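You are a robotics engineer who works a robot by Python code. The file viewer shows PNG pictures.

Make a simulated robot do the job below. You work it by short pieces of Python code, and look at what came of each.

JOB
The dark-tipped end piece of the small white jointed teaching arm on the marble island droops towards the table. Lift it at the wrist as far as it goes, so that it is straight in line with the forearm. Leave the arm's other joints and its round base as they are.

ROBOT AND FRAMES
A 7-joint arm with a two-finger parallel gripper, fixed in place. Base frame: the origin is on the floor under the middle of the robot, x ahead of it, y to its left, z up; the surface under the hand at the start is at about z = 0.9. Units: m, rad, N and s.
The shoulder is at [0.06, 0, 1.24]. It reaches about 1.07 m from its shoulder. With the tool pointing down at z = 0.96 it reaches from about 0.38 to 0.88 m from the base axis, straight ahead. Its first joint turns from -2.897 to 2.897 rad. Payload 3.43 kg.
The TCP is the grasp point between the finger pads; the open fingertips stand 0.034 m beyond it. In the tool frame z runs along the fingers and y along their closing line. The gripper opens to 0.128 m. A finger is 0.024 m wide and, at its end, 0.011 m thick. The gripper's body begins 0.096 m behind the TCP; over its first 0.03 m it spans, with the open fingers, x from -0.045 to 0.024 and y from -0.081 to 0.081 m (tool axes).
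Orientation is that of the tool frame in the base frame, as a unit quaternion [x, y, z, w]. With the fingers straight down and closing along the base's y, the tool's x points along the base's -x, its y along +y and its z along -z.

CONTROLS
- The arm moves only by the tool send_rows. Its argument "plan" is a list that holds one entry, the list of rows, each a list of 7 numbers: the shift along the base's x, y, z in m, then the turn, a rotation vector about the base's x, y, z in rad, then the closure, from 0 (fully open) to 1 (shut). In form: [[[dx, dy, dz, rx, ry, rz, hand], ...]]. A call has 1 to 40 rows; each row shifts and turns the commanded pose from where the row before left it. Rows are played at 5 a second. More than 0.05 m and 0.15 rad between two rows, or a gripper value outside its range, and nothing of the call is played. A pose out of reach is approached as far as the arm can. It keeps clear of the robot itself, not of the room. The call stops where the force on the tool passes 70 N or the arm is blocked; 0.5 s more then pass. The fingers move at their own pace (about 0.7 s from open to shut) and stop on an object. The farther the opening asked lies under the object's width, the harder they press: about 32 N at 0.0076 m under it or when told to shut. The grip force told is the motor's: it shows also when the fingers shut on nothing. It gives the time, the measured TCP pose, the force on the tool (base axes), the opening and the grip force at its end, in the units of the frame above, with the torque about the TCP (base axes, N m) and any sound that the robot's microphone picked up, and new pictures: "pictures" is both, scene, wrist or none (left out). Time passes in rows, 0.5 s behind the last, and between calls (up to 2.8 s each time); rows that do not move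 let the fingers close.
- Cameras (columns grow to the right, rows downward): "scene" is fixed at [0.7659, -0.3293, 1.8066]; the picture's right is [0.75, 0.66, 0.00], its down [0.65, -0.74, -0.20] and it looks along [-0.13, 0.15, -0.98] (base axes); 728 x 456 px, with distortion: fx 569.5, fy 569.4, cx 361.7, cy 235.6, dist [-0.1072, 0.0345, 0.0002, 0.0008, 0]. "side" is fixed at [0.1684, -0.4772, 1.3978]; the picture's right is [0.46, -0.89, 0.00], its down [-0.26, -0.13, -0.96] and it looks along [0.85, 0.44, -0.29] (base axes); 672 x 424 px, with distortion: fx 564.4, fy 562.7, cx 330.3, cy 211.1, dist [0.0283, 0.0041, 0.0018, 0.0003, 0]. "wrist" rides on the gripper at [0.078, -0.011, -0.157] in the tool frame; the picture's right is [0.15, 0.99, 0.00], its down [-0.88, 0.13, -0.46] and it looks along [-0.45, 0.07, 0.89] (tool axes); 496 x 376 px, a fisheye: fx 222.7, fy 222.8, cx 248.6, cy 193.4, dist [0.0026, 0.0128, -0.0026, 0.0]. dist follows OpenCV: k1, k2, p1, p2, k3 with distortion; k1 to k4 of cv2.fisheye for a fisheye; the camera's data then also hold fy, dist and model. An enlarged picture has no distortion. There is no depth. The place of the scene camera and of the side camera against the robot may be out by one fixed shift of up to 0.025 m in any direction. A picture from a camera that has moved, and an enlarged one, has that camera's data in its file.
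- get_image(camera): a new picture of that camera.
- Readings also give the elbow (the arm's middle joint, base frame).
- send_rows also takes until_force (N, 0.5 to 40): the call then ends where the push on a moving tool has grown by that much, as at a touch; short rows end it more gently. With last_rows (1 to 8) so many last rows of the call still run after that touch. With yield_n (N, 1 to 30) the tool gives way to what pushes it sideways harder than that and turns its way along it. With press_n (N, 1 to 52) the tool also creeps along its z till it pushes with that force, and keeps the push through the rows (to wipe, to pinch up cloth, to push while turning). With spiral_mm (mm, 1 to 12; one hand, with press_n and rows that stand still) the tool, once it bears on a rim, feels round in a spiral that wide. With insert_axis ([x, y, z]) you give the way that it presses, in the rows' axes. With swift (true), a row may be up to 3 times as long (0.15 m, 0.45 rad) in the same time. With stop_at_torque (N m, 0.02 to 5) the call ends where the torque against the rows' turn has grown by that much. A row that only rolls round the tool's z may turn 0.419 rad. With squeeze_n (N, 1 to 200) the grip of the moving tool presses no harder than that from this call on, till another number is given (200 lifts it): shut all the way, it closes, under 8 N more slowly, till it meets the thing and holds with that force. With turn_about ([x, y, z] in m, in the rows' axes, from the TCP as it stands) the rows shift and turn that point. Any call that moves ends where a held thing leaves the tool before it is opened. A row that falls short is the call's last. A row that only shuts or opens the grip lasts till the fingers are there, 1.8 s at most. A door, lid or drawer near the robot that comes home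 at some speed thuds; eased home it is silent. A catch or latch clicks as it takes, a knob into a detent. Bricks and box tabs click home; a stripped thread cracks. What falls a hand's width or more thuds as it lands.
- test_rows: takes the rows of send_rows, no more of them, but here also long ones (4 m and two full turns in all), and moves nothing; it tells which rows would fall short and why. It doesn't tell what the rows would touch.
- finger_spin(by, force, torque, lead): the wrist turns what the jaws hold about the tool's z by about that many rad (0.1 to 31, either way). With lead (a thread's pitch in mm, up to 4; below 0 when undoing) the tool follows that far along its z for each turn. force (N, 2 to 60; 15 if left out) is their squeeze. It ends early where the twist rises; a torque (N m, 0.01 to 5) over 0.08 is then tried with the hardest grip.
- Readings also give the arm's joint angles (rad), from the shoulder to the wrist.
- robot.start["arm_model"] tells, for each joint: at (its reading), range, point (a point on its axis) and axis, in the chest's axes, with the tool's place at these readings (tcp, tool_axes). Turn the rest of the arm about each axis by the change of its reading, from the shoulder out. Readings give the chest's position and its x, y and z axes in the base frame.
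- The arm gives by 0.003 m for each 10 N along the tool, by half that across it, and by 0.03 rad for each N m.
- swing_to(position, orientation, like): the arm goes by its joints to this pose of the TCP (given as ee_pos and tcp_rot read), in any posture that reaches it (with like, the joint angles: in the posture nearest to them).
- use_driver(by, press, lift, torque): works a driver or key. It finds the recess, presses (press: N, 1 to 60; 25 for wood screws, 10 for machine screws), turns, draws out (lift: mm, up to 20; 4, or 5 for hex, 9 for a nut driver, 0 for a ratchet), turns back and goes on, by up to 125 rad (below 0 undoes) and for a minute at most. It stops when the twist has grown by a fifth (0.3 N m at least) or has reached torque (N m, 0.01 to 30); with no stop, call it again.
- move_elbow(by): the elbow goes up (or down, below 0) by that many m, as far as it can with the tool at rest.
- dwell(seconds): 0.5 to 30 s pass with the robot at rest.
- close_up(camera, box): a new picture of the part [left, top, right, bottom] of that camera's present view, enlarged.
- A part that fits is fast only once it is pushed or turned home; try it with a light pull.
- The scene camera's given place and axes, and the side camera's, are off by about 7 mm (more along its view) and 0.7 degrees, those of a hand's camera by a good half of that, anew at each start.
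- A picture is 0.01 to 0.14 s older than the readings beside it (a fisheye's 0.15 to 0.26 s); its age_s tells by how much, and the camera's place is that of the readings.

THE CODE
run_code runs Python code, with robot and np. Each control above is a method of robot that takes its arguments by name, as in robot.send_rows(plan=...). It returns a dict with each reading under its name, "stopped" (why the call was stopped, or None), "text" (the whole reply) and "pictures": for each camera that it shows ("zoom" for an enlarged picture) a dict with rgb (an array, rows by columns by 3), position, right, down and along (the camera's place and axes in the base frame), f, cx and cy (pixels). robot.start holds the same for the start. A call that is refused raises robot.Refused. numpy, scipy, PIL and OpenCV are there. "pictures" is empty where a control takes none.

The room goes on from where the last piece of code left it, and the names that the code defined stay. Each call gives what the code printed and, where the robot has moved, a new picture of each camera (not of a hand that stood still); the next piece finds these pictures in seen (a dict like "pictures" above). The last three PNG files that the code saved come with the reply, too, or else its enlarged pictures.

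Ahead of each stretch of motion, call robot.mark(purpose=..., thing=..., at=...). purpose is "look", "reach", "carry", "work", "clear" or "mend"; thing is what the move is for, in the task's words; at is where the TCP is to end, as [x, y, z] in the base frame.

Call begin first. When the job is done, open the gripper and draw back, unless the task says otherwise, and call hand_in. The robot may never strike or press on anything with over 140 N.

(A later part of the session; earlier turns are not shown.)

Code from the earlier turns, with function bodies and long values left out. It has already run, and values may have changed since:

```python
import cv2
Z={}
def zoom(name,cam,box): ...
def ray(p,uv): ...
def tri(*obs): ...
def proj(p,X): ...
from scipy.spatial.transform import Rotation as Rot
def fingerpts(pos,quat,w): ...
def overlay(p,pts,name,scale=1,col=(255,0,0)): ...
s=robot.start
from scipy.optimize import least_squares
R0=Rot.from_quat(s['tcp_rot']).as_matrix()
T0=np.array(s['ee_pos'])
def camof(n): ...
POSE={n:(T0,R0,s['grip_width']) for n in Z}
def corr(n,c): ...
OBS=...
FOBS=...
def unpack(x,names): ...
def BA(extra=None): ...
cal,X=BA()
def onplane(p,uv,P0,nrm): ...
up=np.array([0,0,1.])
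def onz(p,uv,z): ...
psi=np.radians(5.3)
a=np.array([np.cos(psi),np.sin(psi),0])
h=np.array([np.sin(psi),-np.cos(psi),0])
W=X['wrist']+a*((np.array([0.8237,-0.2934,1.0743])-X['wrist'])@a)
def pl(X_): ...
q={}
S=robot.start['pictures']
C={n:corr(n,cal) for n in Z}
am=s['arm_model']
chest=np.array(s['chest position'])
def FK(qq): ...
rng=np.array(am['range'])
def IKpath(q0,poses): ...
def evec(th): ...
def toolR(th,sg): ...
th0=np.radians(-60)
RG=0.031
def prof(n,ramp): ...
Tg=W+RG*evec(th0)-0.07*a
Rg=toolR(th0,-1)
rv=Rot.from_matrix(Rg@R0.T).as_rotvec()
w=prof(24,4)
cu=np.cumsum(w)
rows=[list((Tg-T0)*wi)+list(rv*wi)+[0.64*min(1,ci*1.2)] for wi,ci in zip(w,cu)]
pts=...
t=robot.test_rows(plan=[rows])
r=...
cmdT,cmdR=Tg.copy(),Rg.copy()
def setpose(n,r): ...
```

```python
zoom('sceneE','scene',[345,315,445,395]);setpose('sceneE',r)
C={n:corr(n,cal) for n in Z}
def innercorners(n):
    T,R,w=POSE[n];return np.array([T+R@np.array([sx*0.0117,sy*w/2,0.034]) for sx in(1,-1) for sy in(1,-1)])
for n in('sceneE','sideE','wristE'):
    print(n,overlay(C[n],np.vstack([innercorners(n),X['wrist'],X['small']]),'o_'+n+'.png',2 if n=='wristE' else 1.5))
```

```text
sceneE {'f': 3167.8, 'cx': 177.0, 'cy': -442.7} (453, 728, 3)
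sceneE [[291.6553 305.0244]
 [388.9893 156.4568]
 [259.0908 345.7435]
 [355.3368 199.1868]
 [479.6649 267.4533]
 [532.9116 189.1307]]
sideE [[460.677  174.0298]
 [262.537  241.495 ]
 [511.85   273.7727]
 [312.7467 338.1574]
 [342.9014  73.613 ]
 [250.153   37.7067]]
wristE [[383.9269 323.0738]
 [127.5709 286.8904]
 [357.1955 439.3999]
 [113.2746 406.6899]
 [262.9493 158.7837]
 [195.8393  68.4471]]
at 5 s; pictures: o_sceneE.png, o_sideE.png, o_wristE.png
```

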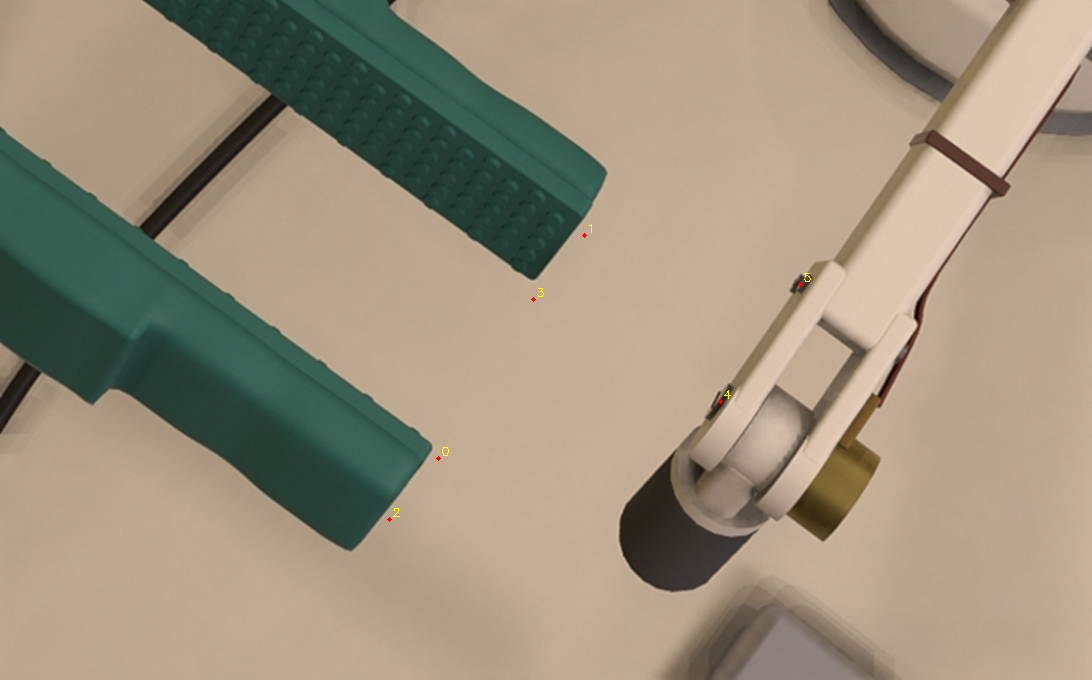

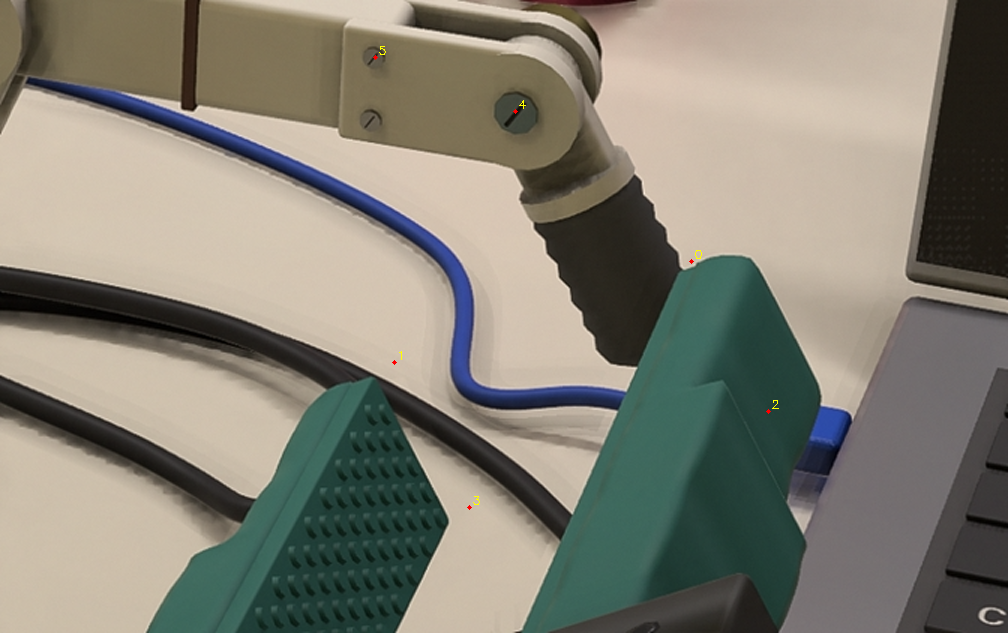

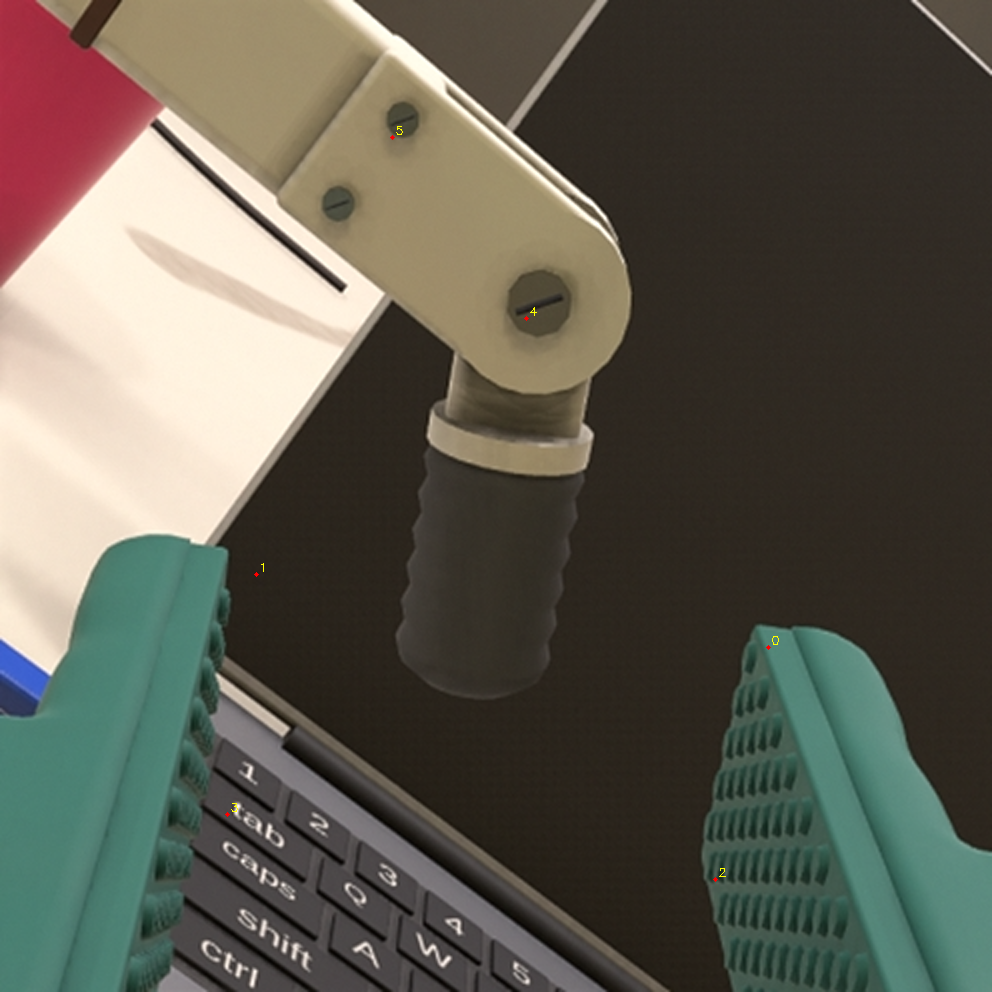

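```python
for n in('wristG','wristB','wristE','wristH'):
    T,R,w_=POSE[n];p=Z[n]
    print(n,R.T@(p['position']-T),R.T@p['right'],R.T@p['down'],R.T@p['along'])
OBS['wrist']+=[('wristE',(269.5,151)),('sideE',(344,74.5))]
OBS['small']+=[('wristE',(201,59.3)),('sideE',(248.7,37.5))]
OBS['small2']=[('wristE',(169,101.5)),('sideE',(247.3,79.5)),('side1',(367,199.5))]
OBS['elbow']+=[('wristH',(429,174))]
OBS['shoulder']+=[('wristH',(184,340))]
OBS['b1']+=[('wristH',(85,378))]
OBS['b2']+=[('wristH',(194,443))]
OBS['b4']=[('wristH',(252,406)),('sideB',(405,178.5))]
FOBS+=[('wristE',1,1,(759/2,626/2)),('wristE',1,-1,(227/2,547/2)),
('sideE',1,-1,(372/1.5,378/1.5)),('sideE',-1,-1,(448/1.5,522/1.5)),('sideE',1,1,(681/1.5,271/1.5)),
('sceneE',1,-1,(583/1.5,217/1.5)),('sceneE',-1,-1,(533/1.5,281/1.5)),('sceneE',1,1,(432/1.5,447/1.5))]
GROUP={n:0 for n in Z};GROUP.update({n:1 for n in('wristE','wristH','sideE','sceneE')})
CAMT=np.array([0.078,-0.011,-0.157])
def wristnom(n):
    # nominal camera in tool frame from the start reading
    p=Z['wristG'];T,R,_=POSE['wristG']
    return R.T@(p['position']-T),R.T@np.stack([p['right'],p['down'],p['along']],1)
ct,cR=wristnom(0)
def truepose(n,c):
    T,R,w_=POSE[n];d=c['pose'][GROUP[n]]
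    return T+d[:3],Rot.from_rotvec(d[3:]).as_matrix()@R,w_
def corr2(n,c):
    if camof(n)!='wrist': return corr(n,c)
    p=dict(Z[n]);T,R,_=truepose(n,c);d=c['wrist']
    p['position']=T+R@(ct+d[:3]);M=R@Rot.from_rotvec(d[3:]).as_matrix()@cR
    p['right'],p['down'],p['along']=M.T
    return p
def BA2(verb=True):
    names=list(OBS);G=max(GROUP.values())+1;o=24+6*G
    used=set(a_ for n in names for a_,_ in OBS[n])|set(f[0] for f in FOBS)
    def unp(x):
        c={'side':x[0:6],'scene':x[6:12],'wrist':x[12:18],'shift':x[18:21],'fg':x[21:24],'pose':x[24:o].reshape(G,6)}
        return c,{n:x[o+3*i:o+3+3*i] for i,n in enumerate(names)}
    x0=np.concatenate([np.zeros(o)]+[tri(*[(Z[a_],b) for a_,b in OBS[n]])[0] for n in names])
    def res(x,verbose=False):
        c,X=unp(x);r=[];C={n:corr2(n,c) for n in used}
        for n in names:
            for a_,b in OBS[n]:
                e=proj(C[a_],X[n])[0]-np.array(b);r+=list(e/1.2)
                if verbose and np.linalg.norm(e)>2:print(n,a_,e)
        for a_,sx,sy,b in FOBS:
            T,R,w_=truepose(a_,c)
            e=proj(C[a_],T+R@np.array([sx*(0.012+c['fg'][0]),sy*(w_/2+c['fg'][1]),0.034+c['fg'][2]]))[0]-np.array(b);r+=list(e/2)
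            if verbose:print('F',a_,sx,sy,e)
        for k in('side','scene'): r+=list(c[k][:3]/0.005)+list(c[k][3:]/0.008)
        r+=list(c['wrist'][:3]/0.003)+list(c['wrist'][3:]/0.005)+list(c['shift']/0.012)+list(c['fg']/0.0012)
        r+=list((c['pose'][:,:3]/0.0006).ravel())+list((c['pose'][:,3:]/0.003).ravel())
        for n in('b2','b3','b4'): r.append((X[n][2]-X['b1'][2])/0.0003)
        return np.array(r)
    sol=least_squares(res,x0,x_scale=0.001);res(sol.x,verb)
    c,X=unp(sol.x);sd=np.sqrt(np.diag(np.linalg.inv(sol.jac.T@sol.jac)))
    print('cost',sol.cost);print(c)
    for i,n in enumerate(names):print(n,X[n],sd[o+3*i:o+3+3*i])
    return c,X
cal2,X2=BA2()
```

```text
wristG [ 0.0771 -0.01   -0.1568] [0.146  0.9893 0.0023] [-0.8808  0.1311 -0.4551] [-0.4505  0.0643  0.8904]
wristB [ 0.0771 -0.01   -0.1568] [0.146  0.9893 0.0023] [-0.8808  0.1311 -0.4551] [-0.4505  0.0643  0.8904]
wristE [ 0.0783 -0.0126 -0.1566] [ 0.1473  0.9891 -0.0006] [-0.8814  0.131  -0.4536] [-0.4487  0.0673  0.8911]
wristH [ 0.0783 -0.0126 -0.1566] [ 0.1473  0.9891 -0.0006] [-0.8814  0.131  -0.4536] [-0.4487  0.0673  0.8911]
shoulder scene2 [-0.8124  2.5008]
F sideG2 1 1 [-1.4521  0.4255]
F sideG2 -1 1 [-0.6336 -0.5306]
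F sideG2 1 -1 [0.0428 0.0111]
F sceneG2 -1 -1 [0.5593 1.2547]
F wristG 1 -1 [ 0.6045 -0.1364]
F wristG -1 -1 [-0.3852 -1.8614]
F wristG 1 1 [0.2448 0.1335]
F wristG -1 1 [-0.3361  0.2517]
F wristE 1 1 [-0.2934  1.0697]
F wristE 1 -1 [1.3118 2.2818]
F sideE 1 -1 [ 0.0952 -1.029 ]
F sideE -1 -1 [-0.0173 -0.5329]
F sideE 1 1 [-0.5044 -0.8972]
F sceneE 1 -1 [ 0.5172 -1.0171]
F sceneE -1 -1 [ 0.1142 -0.4449]
F sceneE 1 1 [ 0.6514 -0.8945]
cost 22.155996949010255
{'side': array([-0.0021, -0.0047,  0.0007, -0.0012,  0.0011, -0.0007]), 'scene': array([ 0.0012,  0.004 , -0.0034,  0.0014,  0.0069, -0.0021]), 'wrist': array([ 0.0015, -0.0057, -0.0068,  0.0015, -0.0053, -0.0022]), 'shift': array([-0.0055, -0.0036, -0.0154]), 'fg': array([-0.0003,  0.001 , -0.0004]), 'pose': array([[ 0.0001, -0.0002,  0.0003,  0.0012, -0.003 , -0.0029],
       [-0.0001,  0.0002, -0.0002, -0.0031, -0.0003,  0.0022]])}
b1 [ 0.7887 -0.1462  0.9297] [0.0012 0.0008 0.0011]
b2 [ 0.7927 -0.1911  0.9297] [0.0012 0.0007 0.0011]
b3 [ 0.8337 -0.1424  0.9297] [0.0013 0.0008 0.0012]
shoulder [ 0.7966 -0.1681  0.966 ] [0.0011 0.0007 0.001 ]
rw [0.848  0.1207 0.9032] [0.0019 0.0018 0.0021]
rp [0.8438 0.0825 0.912 ] [0.0018 0.0016 0.002 ]
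bp [0.7939 0.0502 0.9118] [0.0016 0.0014 0.0018]
plug [0.8949 0.0833 0.9087] [0.002  0.0016 0.0021]
sw [0.9225 0.073  0.9096] [0.002  0.0016 0.0021]
fs1 [ 0.5702 -0.1892  1.3216] [0.0008 0.0008 0.001 ]
fs2 [ 0.583  -0.189   1.3213] [0.0008 0.0008 0.001 ]
wrist [ 0.8164 -0.2957  1.0756] [0.0008 0.0006 0.0006]
small [ 0.8141 -0.2751  1.0807] [0.0008 0.0006 0.0006]
elbow [ 0.8055 -0.2124  1.0762] [0.0008 0.0006 0.0007]
small2 [ 0.8145 -0.275   1.0708] [0.0011 0.0006 0.0007]
b4 [ 0.8377 -0.1872  0.9297] [0.0015 0.0008 0.0012]
at 5 s; pictures: none, as the robot has not moved
```

```python
C={n:corr2(n,cal2) for n in Z if n in GROUP}
zt=X2['wrist'][2]+0.0087
cen=[(X2['b2']+X2['b3']+X2['b1']+X2['b4'])/4]
for n,l,r_ in [('scene2',(352,256),(397,286)),('scene1',(427,63),(484,100)),('scene1',(367,160),(404,193)),('scene1',(285,283),(325,310))]:
    cen.append((onz(C[n],l,zt)+onz(C[n],r_,zt))/2)
cen=np.array(cen);print(cen);pf=np.polyfit(cen[:,1],cen[:,0],1);print('psi',np.degrees(np.arctan(-pf[0])))
psi=np.arctan(-pf[0]);a=np.array([np.cos(psi),np.sin(psi),0]);h=np.array([np.sin(psi),-np.cos(psi),0])
W=X2['wrist']+a*0.0087;print('W',W,np.polyval(pf,W[1]))
for n,prs in [('wristE',[((427/2,432/2),(592/2,450/2)),((397/2,642/2),(550/2,660/2))]),('side2',[((270,222),(371,186)),((337,350),(431,313))])]:
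    for l,r_ in prs:
        L,Rr=pl(onplane(C[n],l,W,a)),pl(onplane(C[n],r_,W,a));m=(L+Rr)/2
        print(n,m,np.linalg.norm(m),np.degrees(np.arctan2(m[1],m[0])),np.linalg.norm(L-Rr))
print('elbow',pl(X2['elbow']),'shoulder',pl(X2['shoulder']))
Tt,Rt,_=truepose('wristE',cal2)
print('true-cmd',Tt-cmdT,Rot.from_matrix(Rt@cmdR.T).as_rotvec())
print('W in tool',Rt.T@(W-Tt),'a in tool',Rt.T@a)
```

```text
[[ 0.8132 -0.1667  0.9297]
 [ 0.8177 -0.2088  1.0843]
 [ 0.821  -0.2452  1.0843]
 [ 0.8224 -0.2694  1.0843]
 [ 0.8253 -0.2986  1.0843]]
psi 5.127792481263778
W [ 0.825  -0.2949  1.0756] 0.8250426011714922
wristE [ 0.0084 -0.0142] 0.016482315963074288 -59.16422741067276 0.017302396705803563
wristE [ 0.0202 -0.0345] 0.03992522855647824 -59.64778294157858 0.016769041271259583
side2 [ 0.0078 -0.0135] 0.01562026390801798 -60.029211930776924 0.01833384547469166
side2 [ 0.0193 -0.0341] 0.03915130088651832 -60.48083285892407 0.01740680811947799
elbow [-0.0839  0.0005] shoulder [-0.1288 -0.1096]
true-cmd [-0.0012 -0.0009  0.0003] [-0.0021  0.0004  0.0048]
W in tool [0.0313 0.0016 0.0725] a in tool [-0.0034  0.007   1.    ]
at 5 s; pictures: none, as the robot has not moved
```

```python
th0=np.radians(-60);DEP=0.012
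offT=Tt-cmdT; offR=Rt@cmdR.T   # true = off * commanded
def cmdpose(th,dep=DEP,Wc=None):
    Wc=W if Wc is None else Wc
    return Wc+RG*evec(th)-dep*a-offT, offR.T@toolR(th,-1)
def rows_to(poses,hands):
    T,R=cmdT.copy(),cmdR.copy();rows=[]
    for (Tn,Rn),hd in zip(poses,hands):
        rows.append([float(v) for v in list(Tn-T)+list(Rot.from_matrix(Rn@R.T).as_rotvec())+[hd]]);T,R=Tn,Rn
    return rows,T,R
def lin(Tn,Rn,w):
    rv=Rot.from_matrix(Rn@cmdR.T).as_rotvec()
    return [(cmdT+(Tn-cmdT)*u,Rot.from_rotvec(rv*u).as_matrix()@cmdR) for u in np.cumsum(w)]
Tn,Rn=cmdpose(th0)
rows,Te,Re=rows_to(lin(Tn,Rn,prof(6,2)),np.linspace(0.66,0.75,6))
robot.mark(purpose='reach',thing='dark-tipped end piece of the teaching arm',at=list(Tn))
r=robot.send_rows(plan=[rows]);print(r['text']);cmdT,cmdR=Te,Re;print(cmdT,Rot.from_matrix(cmdR).as_quat())
zoom('wristI','wrist',[215,115,305,205]);setpose('wristI',r)
zoom('sideI','side',[355,255,475,335]);setpose('sideI',r)
zoom('sceneI','scene',[375,325,475,405]);setpose('sceneI',r)
```

```text
time_s: 7.2
ee_pos: [0.8157, -0.3105, 1.0487]
tcp_rot: [0.675, 0.212, 0.69, 0.152]
contact_force: [-0.4, 0.8, 0.7]
torque: [-0.01, 0.03, -0.01]
grip_width: 0.0321
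grip_force: 0.0
joint angles: [-0.016, 1.707, 2.218, 1.583, -0.152, -1.559, 0.407]
elbow: [0.4953, -0.0243, 1.2763]
joints allow a turn about the tool's z of: [2.793, -4.538]
chest position: [0.0595, 0.0005, 1.2399]
chest axes: [[1.0, -0.0001, 0.0], [0.0001, 1.0, 0.0], [0.0, 0.0, 1.0]]
[ 0.8156 -0.3105  1.0485] [0.6747 0.211  0.6905 0.1533]
wristI {'f': 1156.5, 'cx': 183.2, 'cy': 434.2} (496, 496, 3)
sideI {'f': 2975.8, 'cx': -109.3, 'cy': -231.4} (422, 672, 3)
sceneI {'f': 3147.3, 'cx': 10.0, 'cy': -495.5} (453, 728, 3)
at 7 s; pictures: scene, wrist, side, wristI.png, sideI.png, sceneI.png
```

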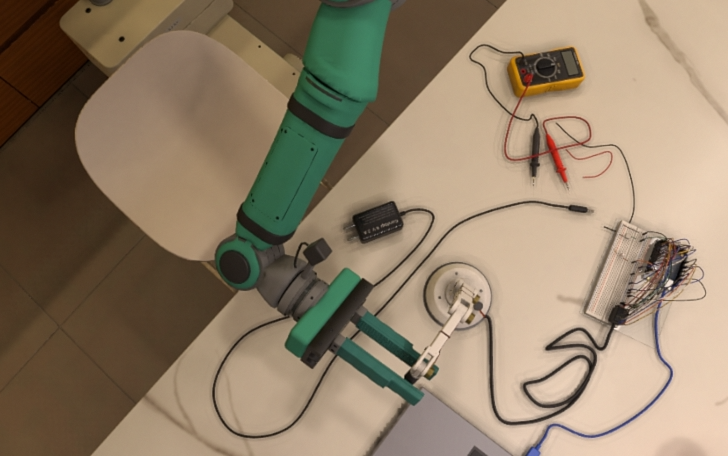

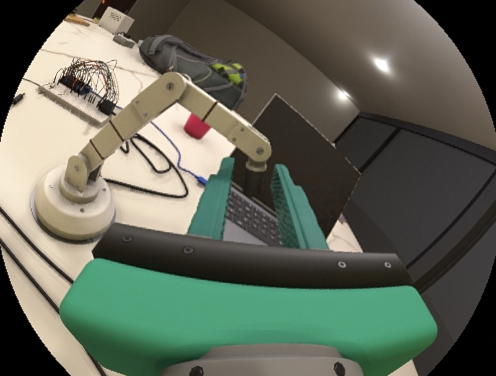

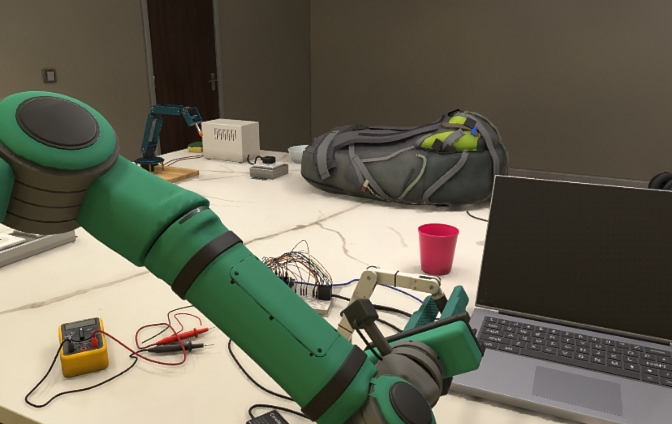

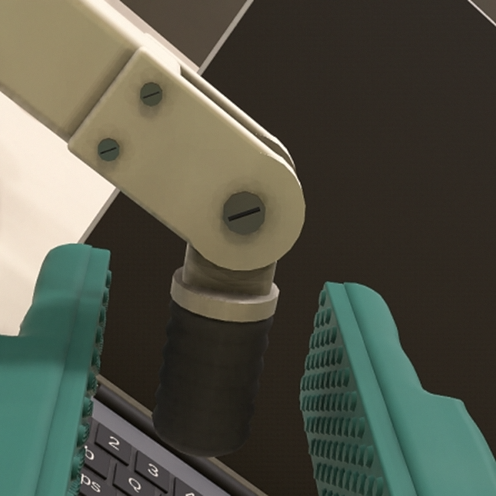

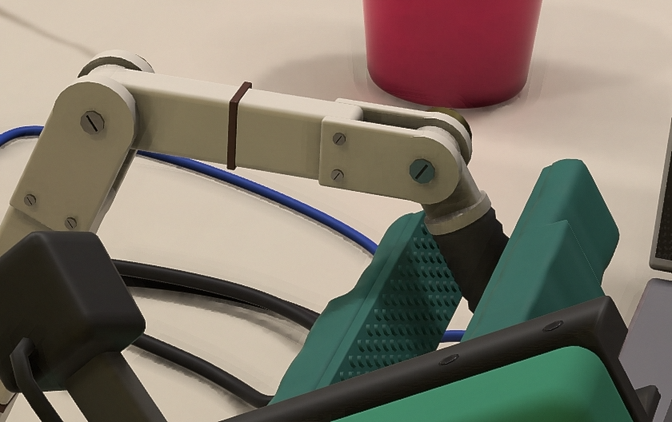

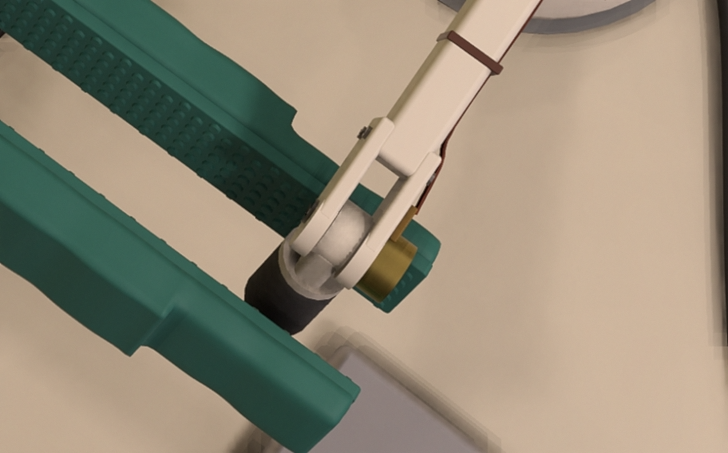

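```python
GROUP.update({n:2 for n in('wristI','sideI','sceneI')})
OBS['wrist']+=[('wristI',(243.5,213))]
OBS['small']+=[('wristI',(150.5,94))]
OBS['small2']+=[('wristI',(108.5,149.5))]
FOBS+=[('wristI',1,1,(326,282)),('wristI',1,-1,(110,250)),('sideI',1,1,(546,166)),('sceneI',1,1,(360,388)),('sceneI',-1,-1,(388,314))]
zoom('wristJ','wrist',[55,60,215,220]);setpose('wristJ',r);GROUP['wristJ']=2
cal3,X3=BA2()
Tt,Rt,_=truepose('wristI',cal3)
W3=X3['wrist']+a*0.0087
print('true-cmd',Tt-cmdT,Rot.from_matrix(Rt@cmdR.T).as_rotvec())
print('W in tool',Rt.T@(W3-Tt),'a in tool',Rt.T@a,'e in tool',Rt.T@evec(th0))
C3={n:corr2(n,cal3) for n in Z if n in GROUP}
for l,r_ in [((171,289),(278,301)),((152,425),(249,434))]:
    L,Rr=onplane(C3['wristI'],l,W3,a),onplane(C3['wristI'],r_,W3,a);print(Rt.T@(L-Tt),Rt.T@(Rr-Tt))
```

```text
wristJ {'f': 396.1, 'cx': 556.4, 'cy': 407.4} (496, 496, 3)
shoulder scene2 [-0.7145  2.4694]
F sideG2 1 1 [-2.9365 -0.044 ]
F sideG2 -1 1 [-1.5003 -1.3158]
F sideG2 1 -1 [1.2666 0.6026]
F sceneG2 -1 -1 [0.3199 2.6684]
F wristG 1 -1 [-0.8493 -0.7064]
F wristG -1 -1 [-1.7784 -1.8534]
F wristG 1 1 [1.2954 0.0233]
F wristG -1 1 [0.5372 0.7007]
F wristE 1 1 [1.859 0.707]
F wristE 1 -1 [-1.981   1.0468]
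F sideE 1 -1 [-1.981  -0.7248]
F sideE -1 -1 [-1.5637  0.5192]
F sideE 1 1 [ 1.2335 -2.1056]
F sceneE 1 -1 [ 1.7419 -2.7023]
F sceneE -1 -1 [ 1.1315 -1.6021]
F sceneE 1 1 [-0.0643  0.2837]
F wristI 1 1 [-10.2949  -1.201 ]
F wristI 1 -1 [11.6293  2.634 ]
F sideI 1 1 [ 0.0149 -0.0828]
F sceneI 1 1 [-1.2544  3.1652]
F sceneI -1 -1 [-0.5381 -1.3976]
cost 65.20766804503012
{'side': array([-0.0028, -0.0049,  0.0009, -0.0011,  0.0021, -0.0004]), 'scene': array([ 0.0019,  0.0043, -0.0035,  0.0012,  0.0085, -0.0013]), 'wrist': array([ 0.0012, -0.0052, -0.007 ,  0.0034, -0.0037, -0.0018]), 'shift': array([-0.0052, -0.0035, -0.0148]), 'fg': array([-0.0002,  0.0015, -0.0005]), 'pose': array([[-0.    ,  0.0003,  0.0004,  0.0023, -0.0034, -0.0026],
       [-0.0001,  0.0005, -0.0003, -0.0034, -0.0002,  0.0036],
       [ 0.0001, -0.0008, -0.0001,  0.0006, -0.0004,  0.0008]])}
b1 [ 0.7883 -0.1457  0.9296] [0.001  0.0007 0.001 ]
b2 [ 0.7923 -0.1908  0.9296] [0.001  0.0006 0.001 ]
b3 [ 0.8332 -0.1419  0.9296] [0.0011 0.0007 0.001 ]
shoulder [ 0.7963 -0.1677  0.9659] [0.001  0.0006 0.0009]
rw [0.8473 0.1211 0.9032] [0.0017 0.0017 0.002 ]
rp [0.8432 0.0829 0.912 ] [0.0016 0.0015 0.0018]
bp [0.7932 0.0506 0.9119] [0.0014 0.0013 0.0017]
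plug [0.8943 0.0837 0.9087] [0.0018 0.0015 0.0019]
sw [0.9219 0.0735 0.9095] [0.0018 0.0015 0.002 ]
fs1 [ 0.5702 -0.1889  1.3219] [0.0008 0.0007 0.0009]
fs2 [ 0.583  -0.1887  1.3217] [0.0008 0.0007 0.0009]
wrist [ 0.8163 -0.2954  1.0756] [0.0007 0.0004 0.0005]
small [ 0.814  -0.2746  1.0807] [0.0007 0.0004 0.0005]
elbow [ 0.8053 -0.212   1.0761] [0.0007 0.0005 0.0005]
small2 [ 0.8144 -0.2746  1.0707] [0.001  0.0004 0.0005]
b4 [ 0.8373 -0.1868  0.9296] [0.0014 0.0007 0.001 ]
true-cmd [ 0.0002 -0.0008  0.0001] [0.0008 0.0015 0.0036]
W in tool [ 0.0313 -0.0003  0.0105] a in tool [ 0.0014 -0.0006  1.    ] e in tool [-1.      0.003   0.0014]
[ 0.0148 -0.0088  0.0105] [0.0153 0.0084 0.0105]
[-0.0097 -0.0085  0.0106] [-0.009   0.008   0.0106]
at 7 s; pictures: wristJ.png
```

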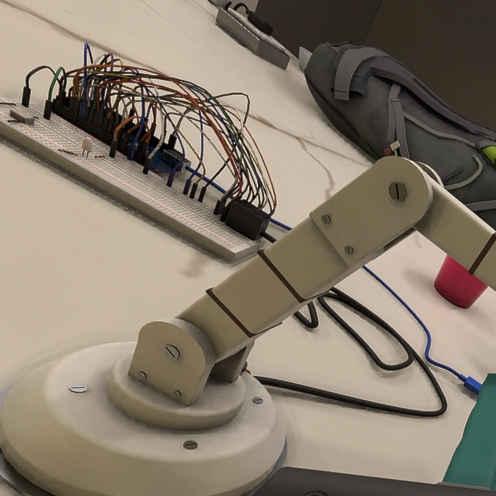

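```python
robot.mark(purpose='reach',thing='dark-tipped end piece of the teaching arm',at=list(cmdT))
r=robot.send_rows(plan=[[[0,0,0,0,0,0,1.0]]*3],squeeze_n=12);print(r['text'])
zoom('wristK','wrist',[215,115,305,205]);setpose('wristK',r)
zoom('sideK','side',[355,255,475,335]);setpose('sideK',r)
zoom('sceneK','scene',[375,325,475,405]);setpose('sceneK',r)
```

```text
time_s: 9.5
ee_pos: [0.815, -0.3115, 1.0484]
tcp_rot: [0.675, 0.212, 0.69, 0.153]
contact_force: [0.7, 0.0, -0.2]
mean force: [-0.01, 0.0, -0.09]
torque: [-0.02, -0.06, 0.02]
grip_width: 0.015
grip_force: 9.8
joint angles: [-0.017, 1.705, 2.217, 1.587, -0.15, -1.559, 0.407]
elbow: [0.4953, -0.0243, 1.2763]
joints allow a turn about the tool's z of: [2.793, -4.538]
chest position: [0.0595, 0.0005, 1.2399]
chest axes: [[1.0, -0.0001, 0.0], [0.0001, 1.0, 0.0], [0.0, 0.0, 1.0]]
wristK {'f': 1156.5, 'cx': 183.2, 'cy': 434.2} (496, 496, 3)
sideK {'f': 2975.8, 'cx': -109.3, 'cy': -231.4} (422, 672, 3)
sceneK {'f': 3147.3, 'cx': 10.0, 'cy': -495.5} (453, 728, 3)
at 9 s; pictures: scene, wrist, side, wristK.png, sideK.png, sceneK.png
```

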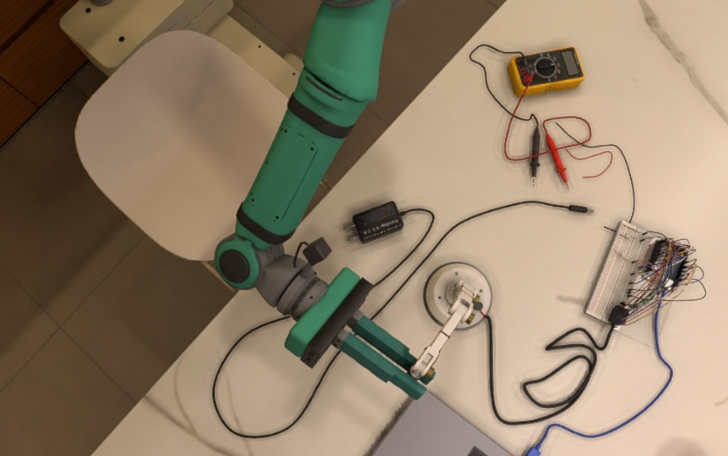

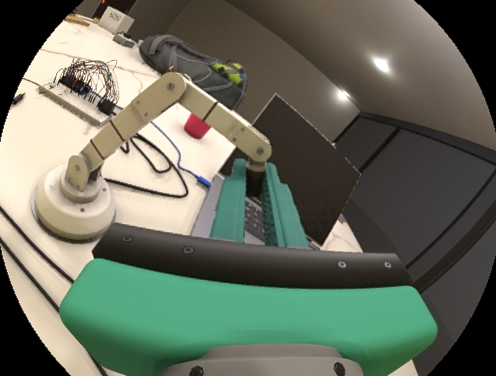

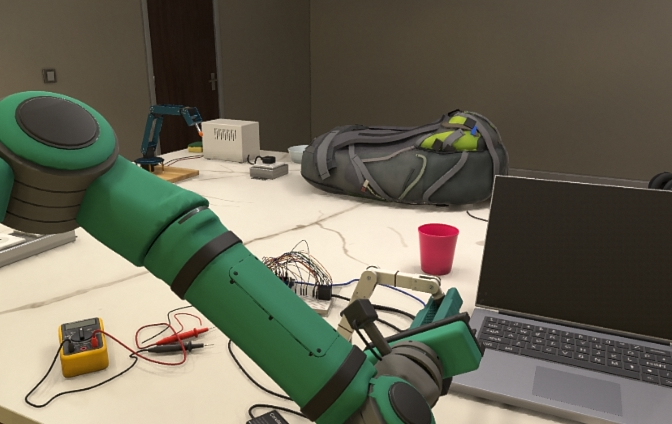

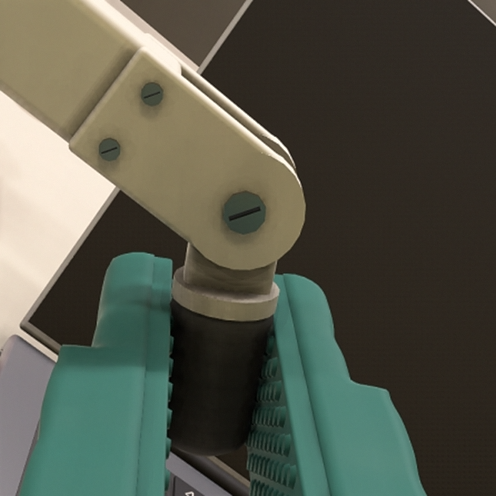

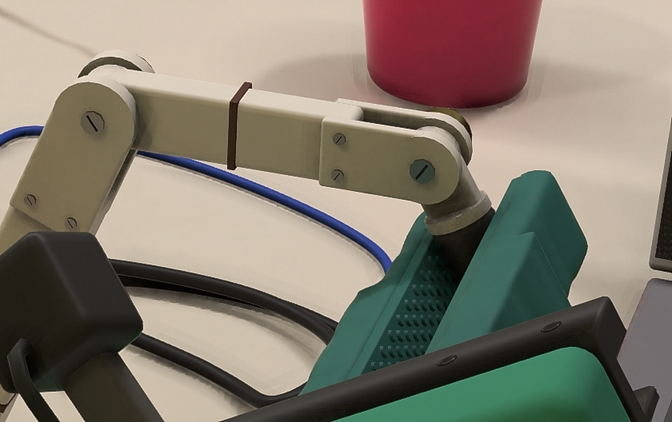

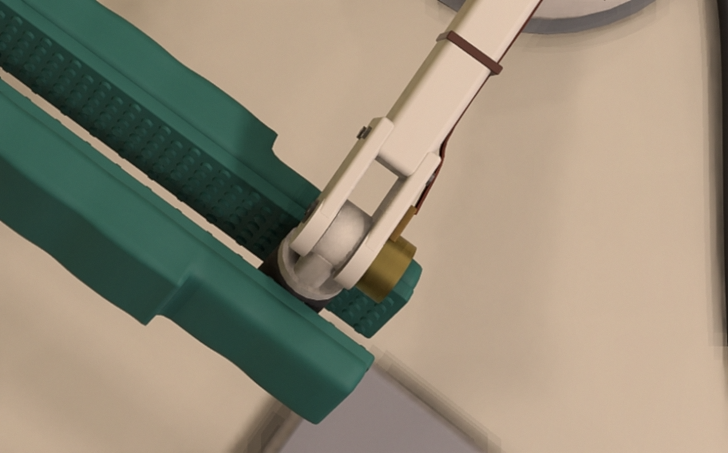

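```python
Wc=cmdT+cmdR@np.array([0.0313,-0.0003,0.0105]);gT,gR=cmdT.copy(),cmdR.copy()
def arc(d,off=np.zeros(3)):
    Rr=Rot.from_rotvec(-a*d).as_matrix();return Wc+off+Rr@(gT-Wc),Rr@gR
w=prof(15,3);D=np.radians(54)
poses=[arc(D*u) for u in np.cumsum(w)]
rows,Te,Re=rows_to(poses,[1.0]*len(poses))
t=robot.test_rows(plan=[rows]);print(t['text'],Te)
if 'every row is in reach' in t['text']:
    robot.mark(purpose='work',thing='dark-tipped end piece of the teaching arm',at=list(Te))
    r=robot.send_rows(plan=[rows],stop_at_torque=0.5);print(r['text'],r['stopped']);cmdT,cmdR=Te,Re;print(cmdT,Rot.from_matrix(cmdR).as_quat())
    zoom('wristL','wrist',[185,45,335,205]);setpose('wristL',r)
    zoom('sideL','side',[355,255,475,335]);setpose('sideL',r)
    zoom('sceneL','scene',[375,325,475,405]);setpose('sceneL',r)
```

```text
every row is in reach [ 0.817  -0.3258  1.0724]
time_s: 12.8
ee_pos: [0.8166, -0.3259, 1.0722]
tcp_rot: [0.504, 0.494, 0.548, 0.449]
contact_force: [-0.1, -0.3, -0.1]
torque: [-0.06, -0.05, -0.02]
grip_width: 0.015
grip_force: 9.8
joint angles: [-0.108, 1.527, 1.923, 1.576, 0.051, -1.574, -0.244]
elbow: [0.4928, 0.0113, 1.2076]
joints allow a turn about the tool's z of: [3.665, -3.665]
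chest position: [0.0595, 0.0005, 1.2399]
chest axes: [[1.0, -0.0001, 0.0001], [0.0001, 1.0, 0.0], [-0.0001, 0.0, 1.0]] None
[ 0.817  -0.3258  1.0724] [0.5038 0.494  0.5472 0.4502]
wristL {'f': 559.1, 'cx': 209.2, 'cy': 465.2} (496, 496, 3)
sideL {'f': 2975.8, 'cx': -109.3, 'cy': -231.4} (422, 672, 3)
sceneL {'f': 3147.3, 'cx': 10.0, 'cy': -495.5} (453, 728, 3)
at 13 s; pictures: scene, wrist, side, wristL.png, sideL.png, sceneL.png
```

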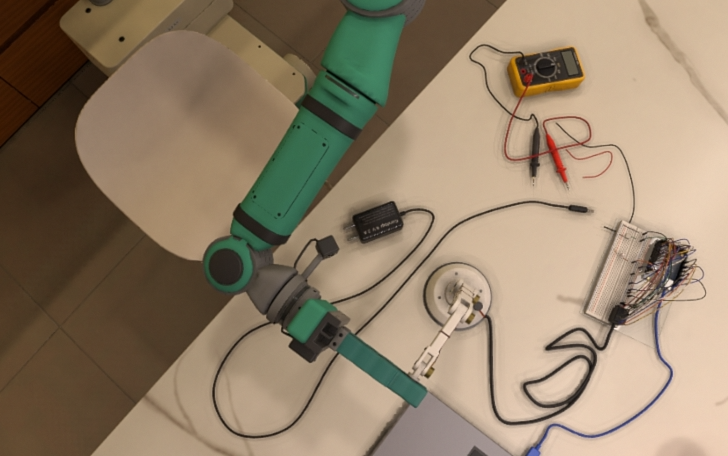

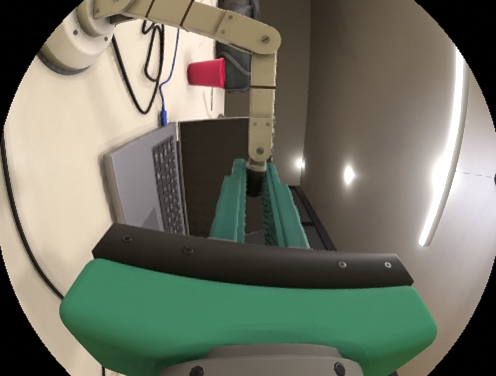

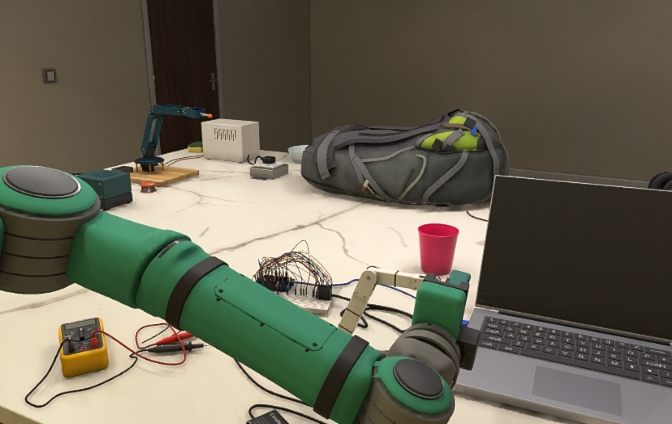

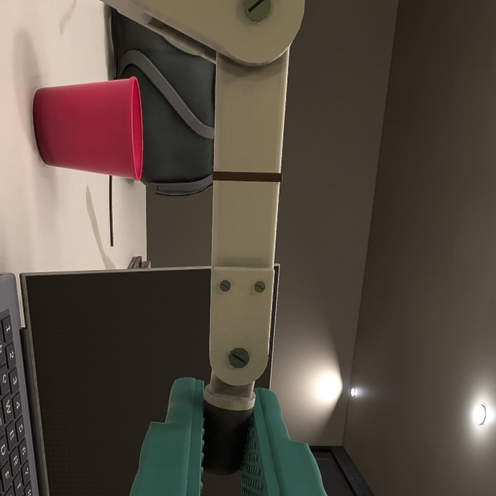

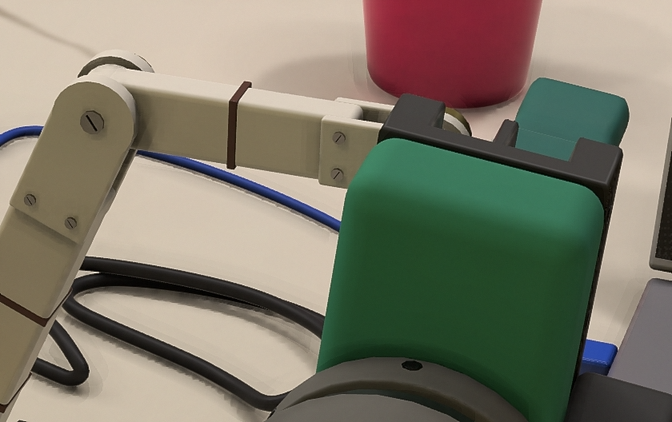

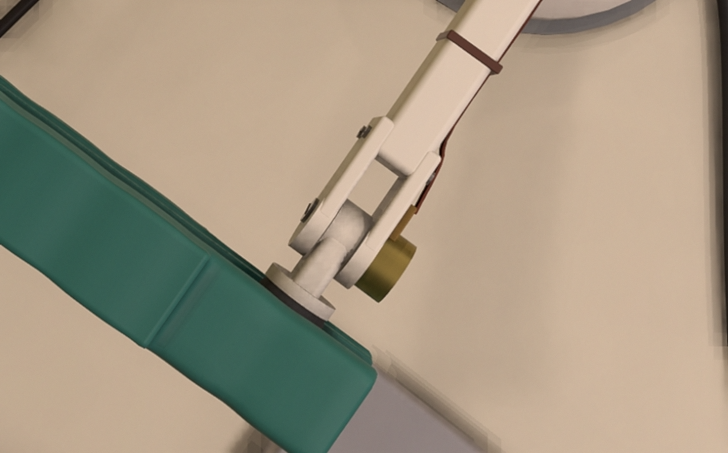

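```python
zoom('wristM','wrist',[225,110,295,205]);setpose('wristM',r)
cal3['pose']=np.vstack([cal3['pose'],np.zeros((5,6))]);GROUP.update({n:3 for n in('wristL','wristM','sideL','sceneL')})
cL=corr2('wristL',cal3);W=W3
E=onplane(cL,(257,6),W-a*0.0125,a);Ws=onplane(cL,(239,357),W-a*0.0087,a)
s1=onplane(cL,(225,286),W-a*0.0087,a);s2=onplane(cL,(259.5,287),W-a*0.0087,a)
def ang(p,q): d=pl(q)-pl(p);return np.degrees(np.arctan2(d[1],d[0]))
print(pl(E),pl(Ws),'forearm',ang(E,Ws),ang((s1+s2)/2,Ws),'hand',np.degrees(np.arcsin(-POSE['wristL'][1][2,0])))
```

```text
wristM {'f': 1097.5, 'cx': 187.4, 'cy': 437.6} (496, 496, 3)
[-0.0844 -0.0014] [-0.0008 -0.    ] forearm 0.9376412912775639 1.068068653068907 hand -6.244801192230309
at 13 s; pictures: wristM.png
```

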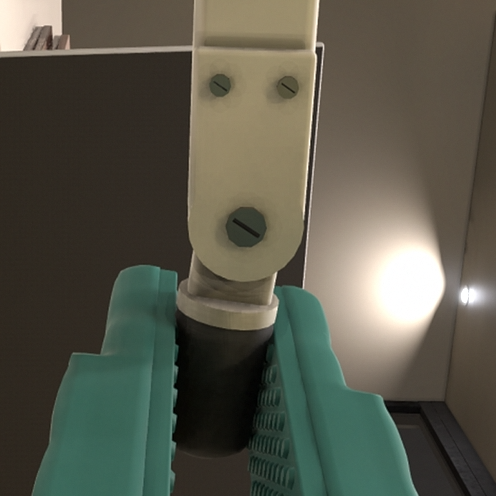

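```python
ds=np.radians([56,58,59.7,61,62,62.7])
rows,Te,Re=rows_to([arc(d) for d in ds],[1.0]*len(ds))
robot.mark(purpose='work',thing='dark-tipped end piece of the teaching arm',at=list(Te))
r=robot.send_rows(plan=[rows],stop_at_torque=0.2);print(r['text'],r['stopped']);cmdT,cmdR=Te,Re;print(cmdT,Rot.from_matrix(cmdR).as_quat())
zoom('wristN','wrist',[225,110,295,205]);setpose('wristN',r)
zoom('sideN','side',[355,255,475,335]);setpose('sideN',r)
zoom('sceneN','scene',[375,325,475,405]);setpose('sceneN',r)
```

```text
time_s: 14.4
ee_pos: [0.8167, -0.3247, 1.0769]
tcp_rot: [0.464, 0.531, 0.512, 0.491]
contact_force: [-0.3, 0.5, 0.0]
torque: [-0.01, 0.04, 0.01]
grip_width: 0.015
grip_force: 9.2
joint angles: [-0.122, 1.491, 1.873, 1.578, 0.091, -1.573, -0.344]
elbow: [0.4916, 0.0146, 1.1924]
joints allow a turn about the tool's z of: [3.84, -3.491]
chest position: [0.0595, 0.0005, 1.2399]
chest axes: [[1.0, -0.0001, 0.0], [0.0001, 1.0, 0.0], [0.0, 0.0, 1.0]] None
[ 0.817  -0.3259  1.0771] [0.4647 0.5309 0.5117 0.4903]
wristN {'f': 1097.5, 'cx': 187.4, 'cy': 437.6} (496, 496, 3)
sideN {'f': 2975.8, 'cx': -109.3, 'cy': -231.4} (422, 672, 3)
sceneN {'f': 3147.3, 'cx': 10.0, 'cy': -495.5} (453, 728, 3)
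at 15 s; pictures: scene, wrist, side, wristN.png, sideN.png, sceneN.png
```

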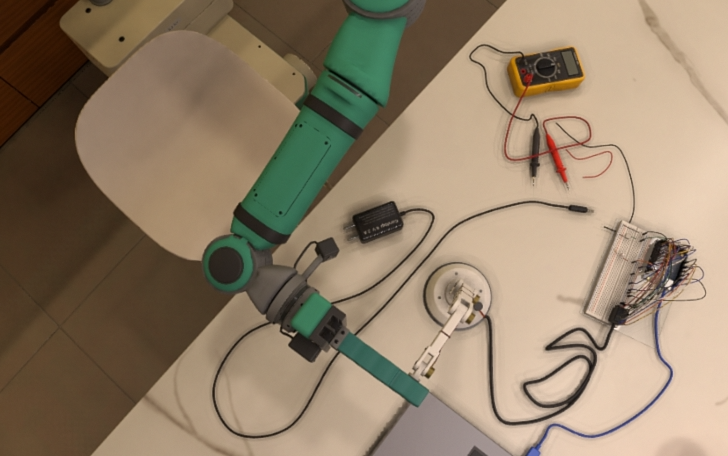

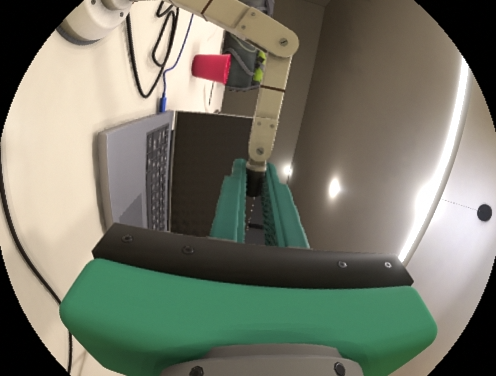

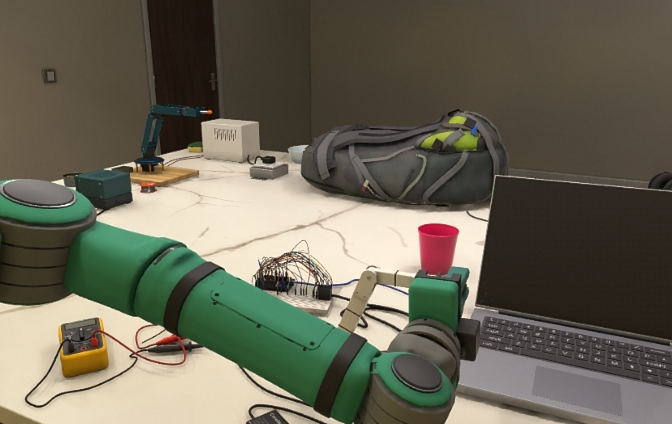

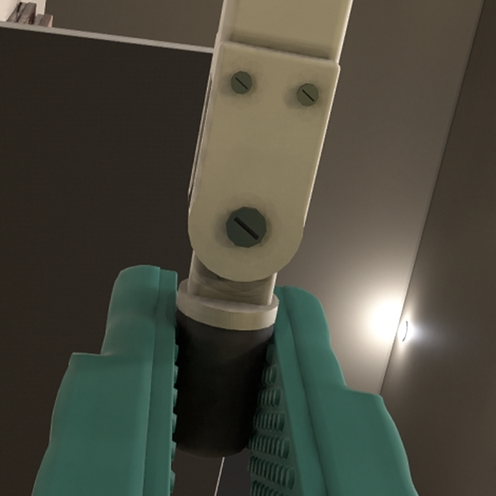

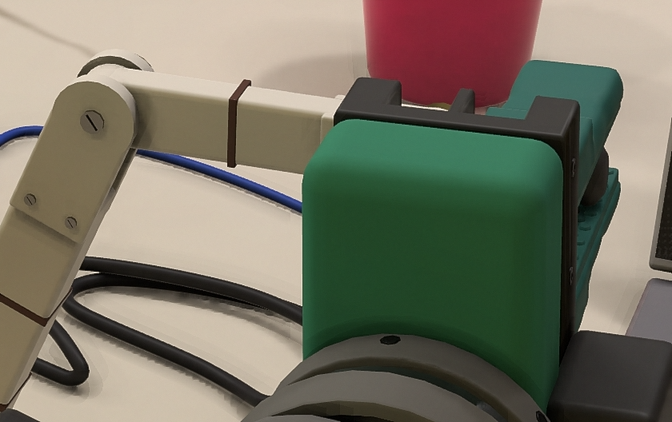

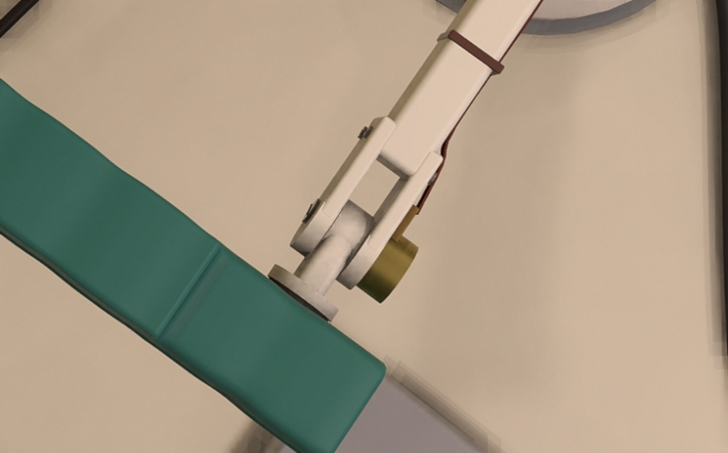

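```python
GROUP.update({n:3 for n in('wristN','sideN','sceneN','wristK')})
def relang(n,s1,s2,ws,col,tip):
    c=corr2(n,cal3);T,R,_=truepose(n,cal3)
    f=lambda uv,dz:R.T@(onplane(c,uv,T+R[:,2]*dz,R[:,2])-T)
    m=(f(s1,0.0018)+f(s2,0.0018))/2;w_=f(ws,0.0018);tp=(f(tip[0],0.0105)+f(tip[1],0.0105))/2;cl=(f(col[0],0.0105)+f(col[1],0.0105))/2
    A=lambda d:np.degrees(np.arctan2(d[1],-d[0]))
    print(n,'forearm in tool',A(w_-m),'end in tool',A(tp-w_),A(cl-w_),'w',w_)
relang('wristI',(150.5,94),(108.5,149.5),(243.5,213),((171,289),(278,301)),((152,425),(249,434)))
relang('wristM',(220,85.5),(288,87.5),(246,227),((176,296),(278,308)),((160,425),(253,434)))
relang('wristN',(241.5,82),(307.5,94.5),(246,227.5),((176,296),(278,309)),((160,425),(253,434)))
def track(n0,n1,uv,hs=14):
    g0=cv2.cvtColor(Z[n0]['rgb'],cv2.COLOR_RGB2GRAY);g1=cv2.cvtColor(Z[n1]['rgb'],cv2.COLOR_RGB2GRAY)
    p,st,e=cv2.calcOpticalFlowPyrLK(g0,g1,np.array([uv],np.float32),None,winSize=(2*hs+1,2*hs+1),maxLevel=2);return p[0]-np.array(uv)
for n in('sideK','sideL','sideN'):print(n,[track('sideI',n,uv) for uv in[(92,122),(245,88),(231,162),(30,200)]])
for n in('sceneK','sceneL','sceneN'):print(n,[track('sceneI',n,uv) for uv in[(364,133),(450,37),(495,68)]])
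print(robot.get_image(camera='side')['text'])
```

```text
wristI forearm in tool 59.90471954432141 end in tool 0.049321001071206884 0.3617507384076165 w [ 0.0312 -0.0003  0.0018]
wristM forearm in tool 6.710779559361449 end in tool 0.29296000346603945 -0.45035786086433954 w [ 0.0313 -0.0001  0.0018]
wristN forearm in tool -1.4770948061048597 end in tool 0.2739596789039299 -0.43933205557391397 w [ 0.0313 -0.0001  0.0018]
sideK [array([0.23  , 0.2339]), array([0.1672, 0.2511]), array([0.2403, 0.164 ]), array([0.2114, 0.2104])]
sideL [array([-0.3195, -0.2298]), array([-0.3607, -0.5372]), array([-0.2463, -0.3602]), array([-94.1961, 115.1888])]
sideN [array([-0.2843, -0.6084]), array([-0.6623, -2.2676]), array([-0.1303, -1.2807]), array([-93.5358, 116.1284])]
sceneK [array([-0.4963, -0.0104]), array([-0.4293,  0.0973]), array([-0.4324,  0.0881])]
sceneL [array([-54.3404,  75.7471]), array([-0.3484, -0.6445]), array([-0.3706, -0.6656])]
sceneN [array([-52.6766,  76.5871]), array([ 1.0897, -0.6744]), array([ 1.1094, -0.7282])]
taken
at 15 s; pictures: none, as the robot has not moved
```

```python
robot.mark(purpose='clear',thing='dark-tipped end piece of the teaching arm',at=list(cmdT))
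r=robot.send_rows(plan=[[[0,0,0,0,0,0,0.65]]]);print(r['text'])
zoom('wristO','wrist',[225,110,295,205]);setpose('wristO',r)
zoom('sideO','side',[355,255,475,335]);setpose('sideO',r)
GROUP.update({n:3 for n in('wristO','sideO')})
print([track('sideI','sideO',uv) for uv in[(92,122),(245,88),(231,162)]])
```

```text
time_s: 15.1
ee_pos: [0.8173, -0.3267, 1.0777]
tcp_rot: [0.464, 0.531, 0.512, 0.491]
contact_force: [0.4, 0.3, 0.4]
mean force: [-0.03, -0.12, -0.87]
torque: [-0.03, -0.01, -0.01]
grip_width: 0.0448
grip_force: 0.1
joint angles: [-0.122, 1.492, 1.871, 1.58, 0.089, -1.573, -0.344]
elbow: [0.4929, 0.0148, 1.1936]
joints allow a turn about the tool's z of: [3.84, -3.491]
chest position: [0.0595, 0.0005, 1.2399]
chest axes: [[1.0, -0.0001, 0.0], [0.0001, 1.0, 0.0], [0.0, 0.0, 1.0]]
wristO {'f': 1097.5, 'cx': 187.4, 'cy': 437.6} (496, 496, 3)
sideO {'f': 2975.8, 'cx': -109.3, 'cy': -231.4} (422, 672, 3)
[array([-0.3012, -0.587 ]), array([-0.7953, -2.9428]), array([ 0.0222, -1.9902])]
at 15 s; pictures: scene, wrist, side, wristO.png, sideO.png
```

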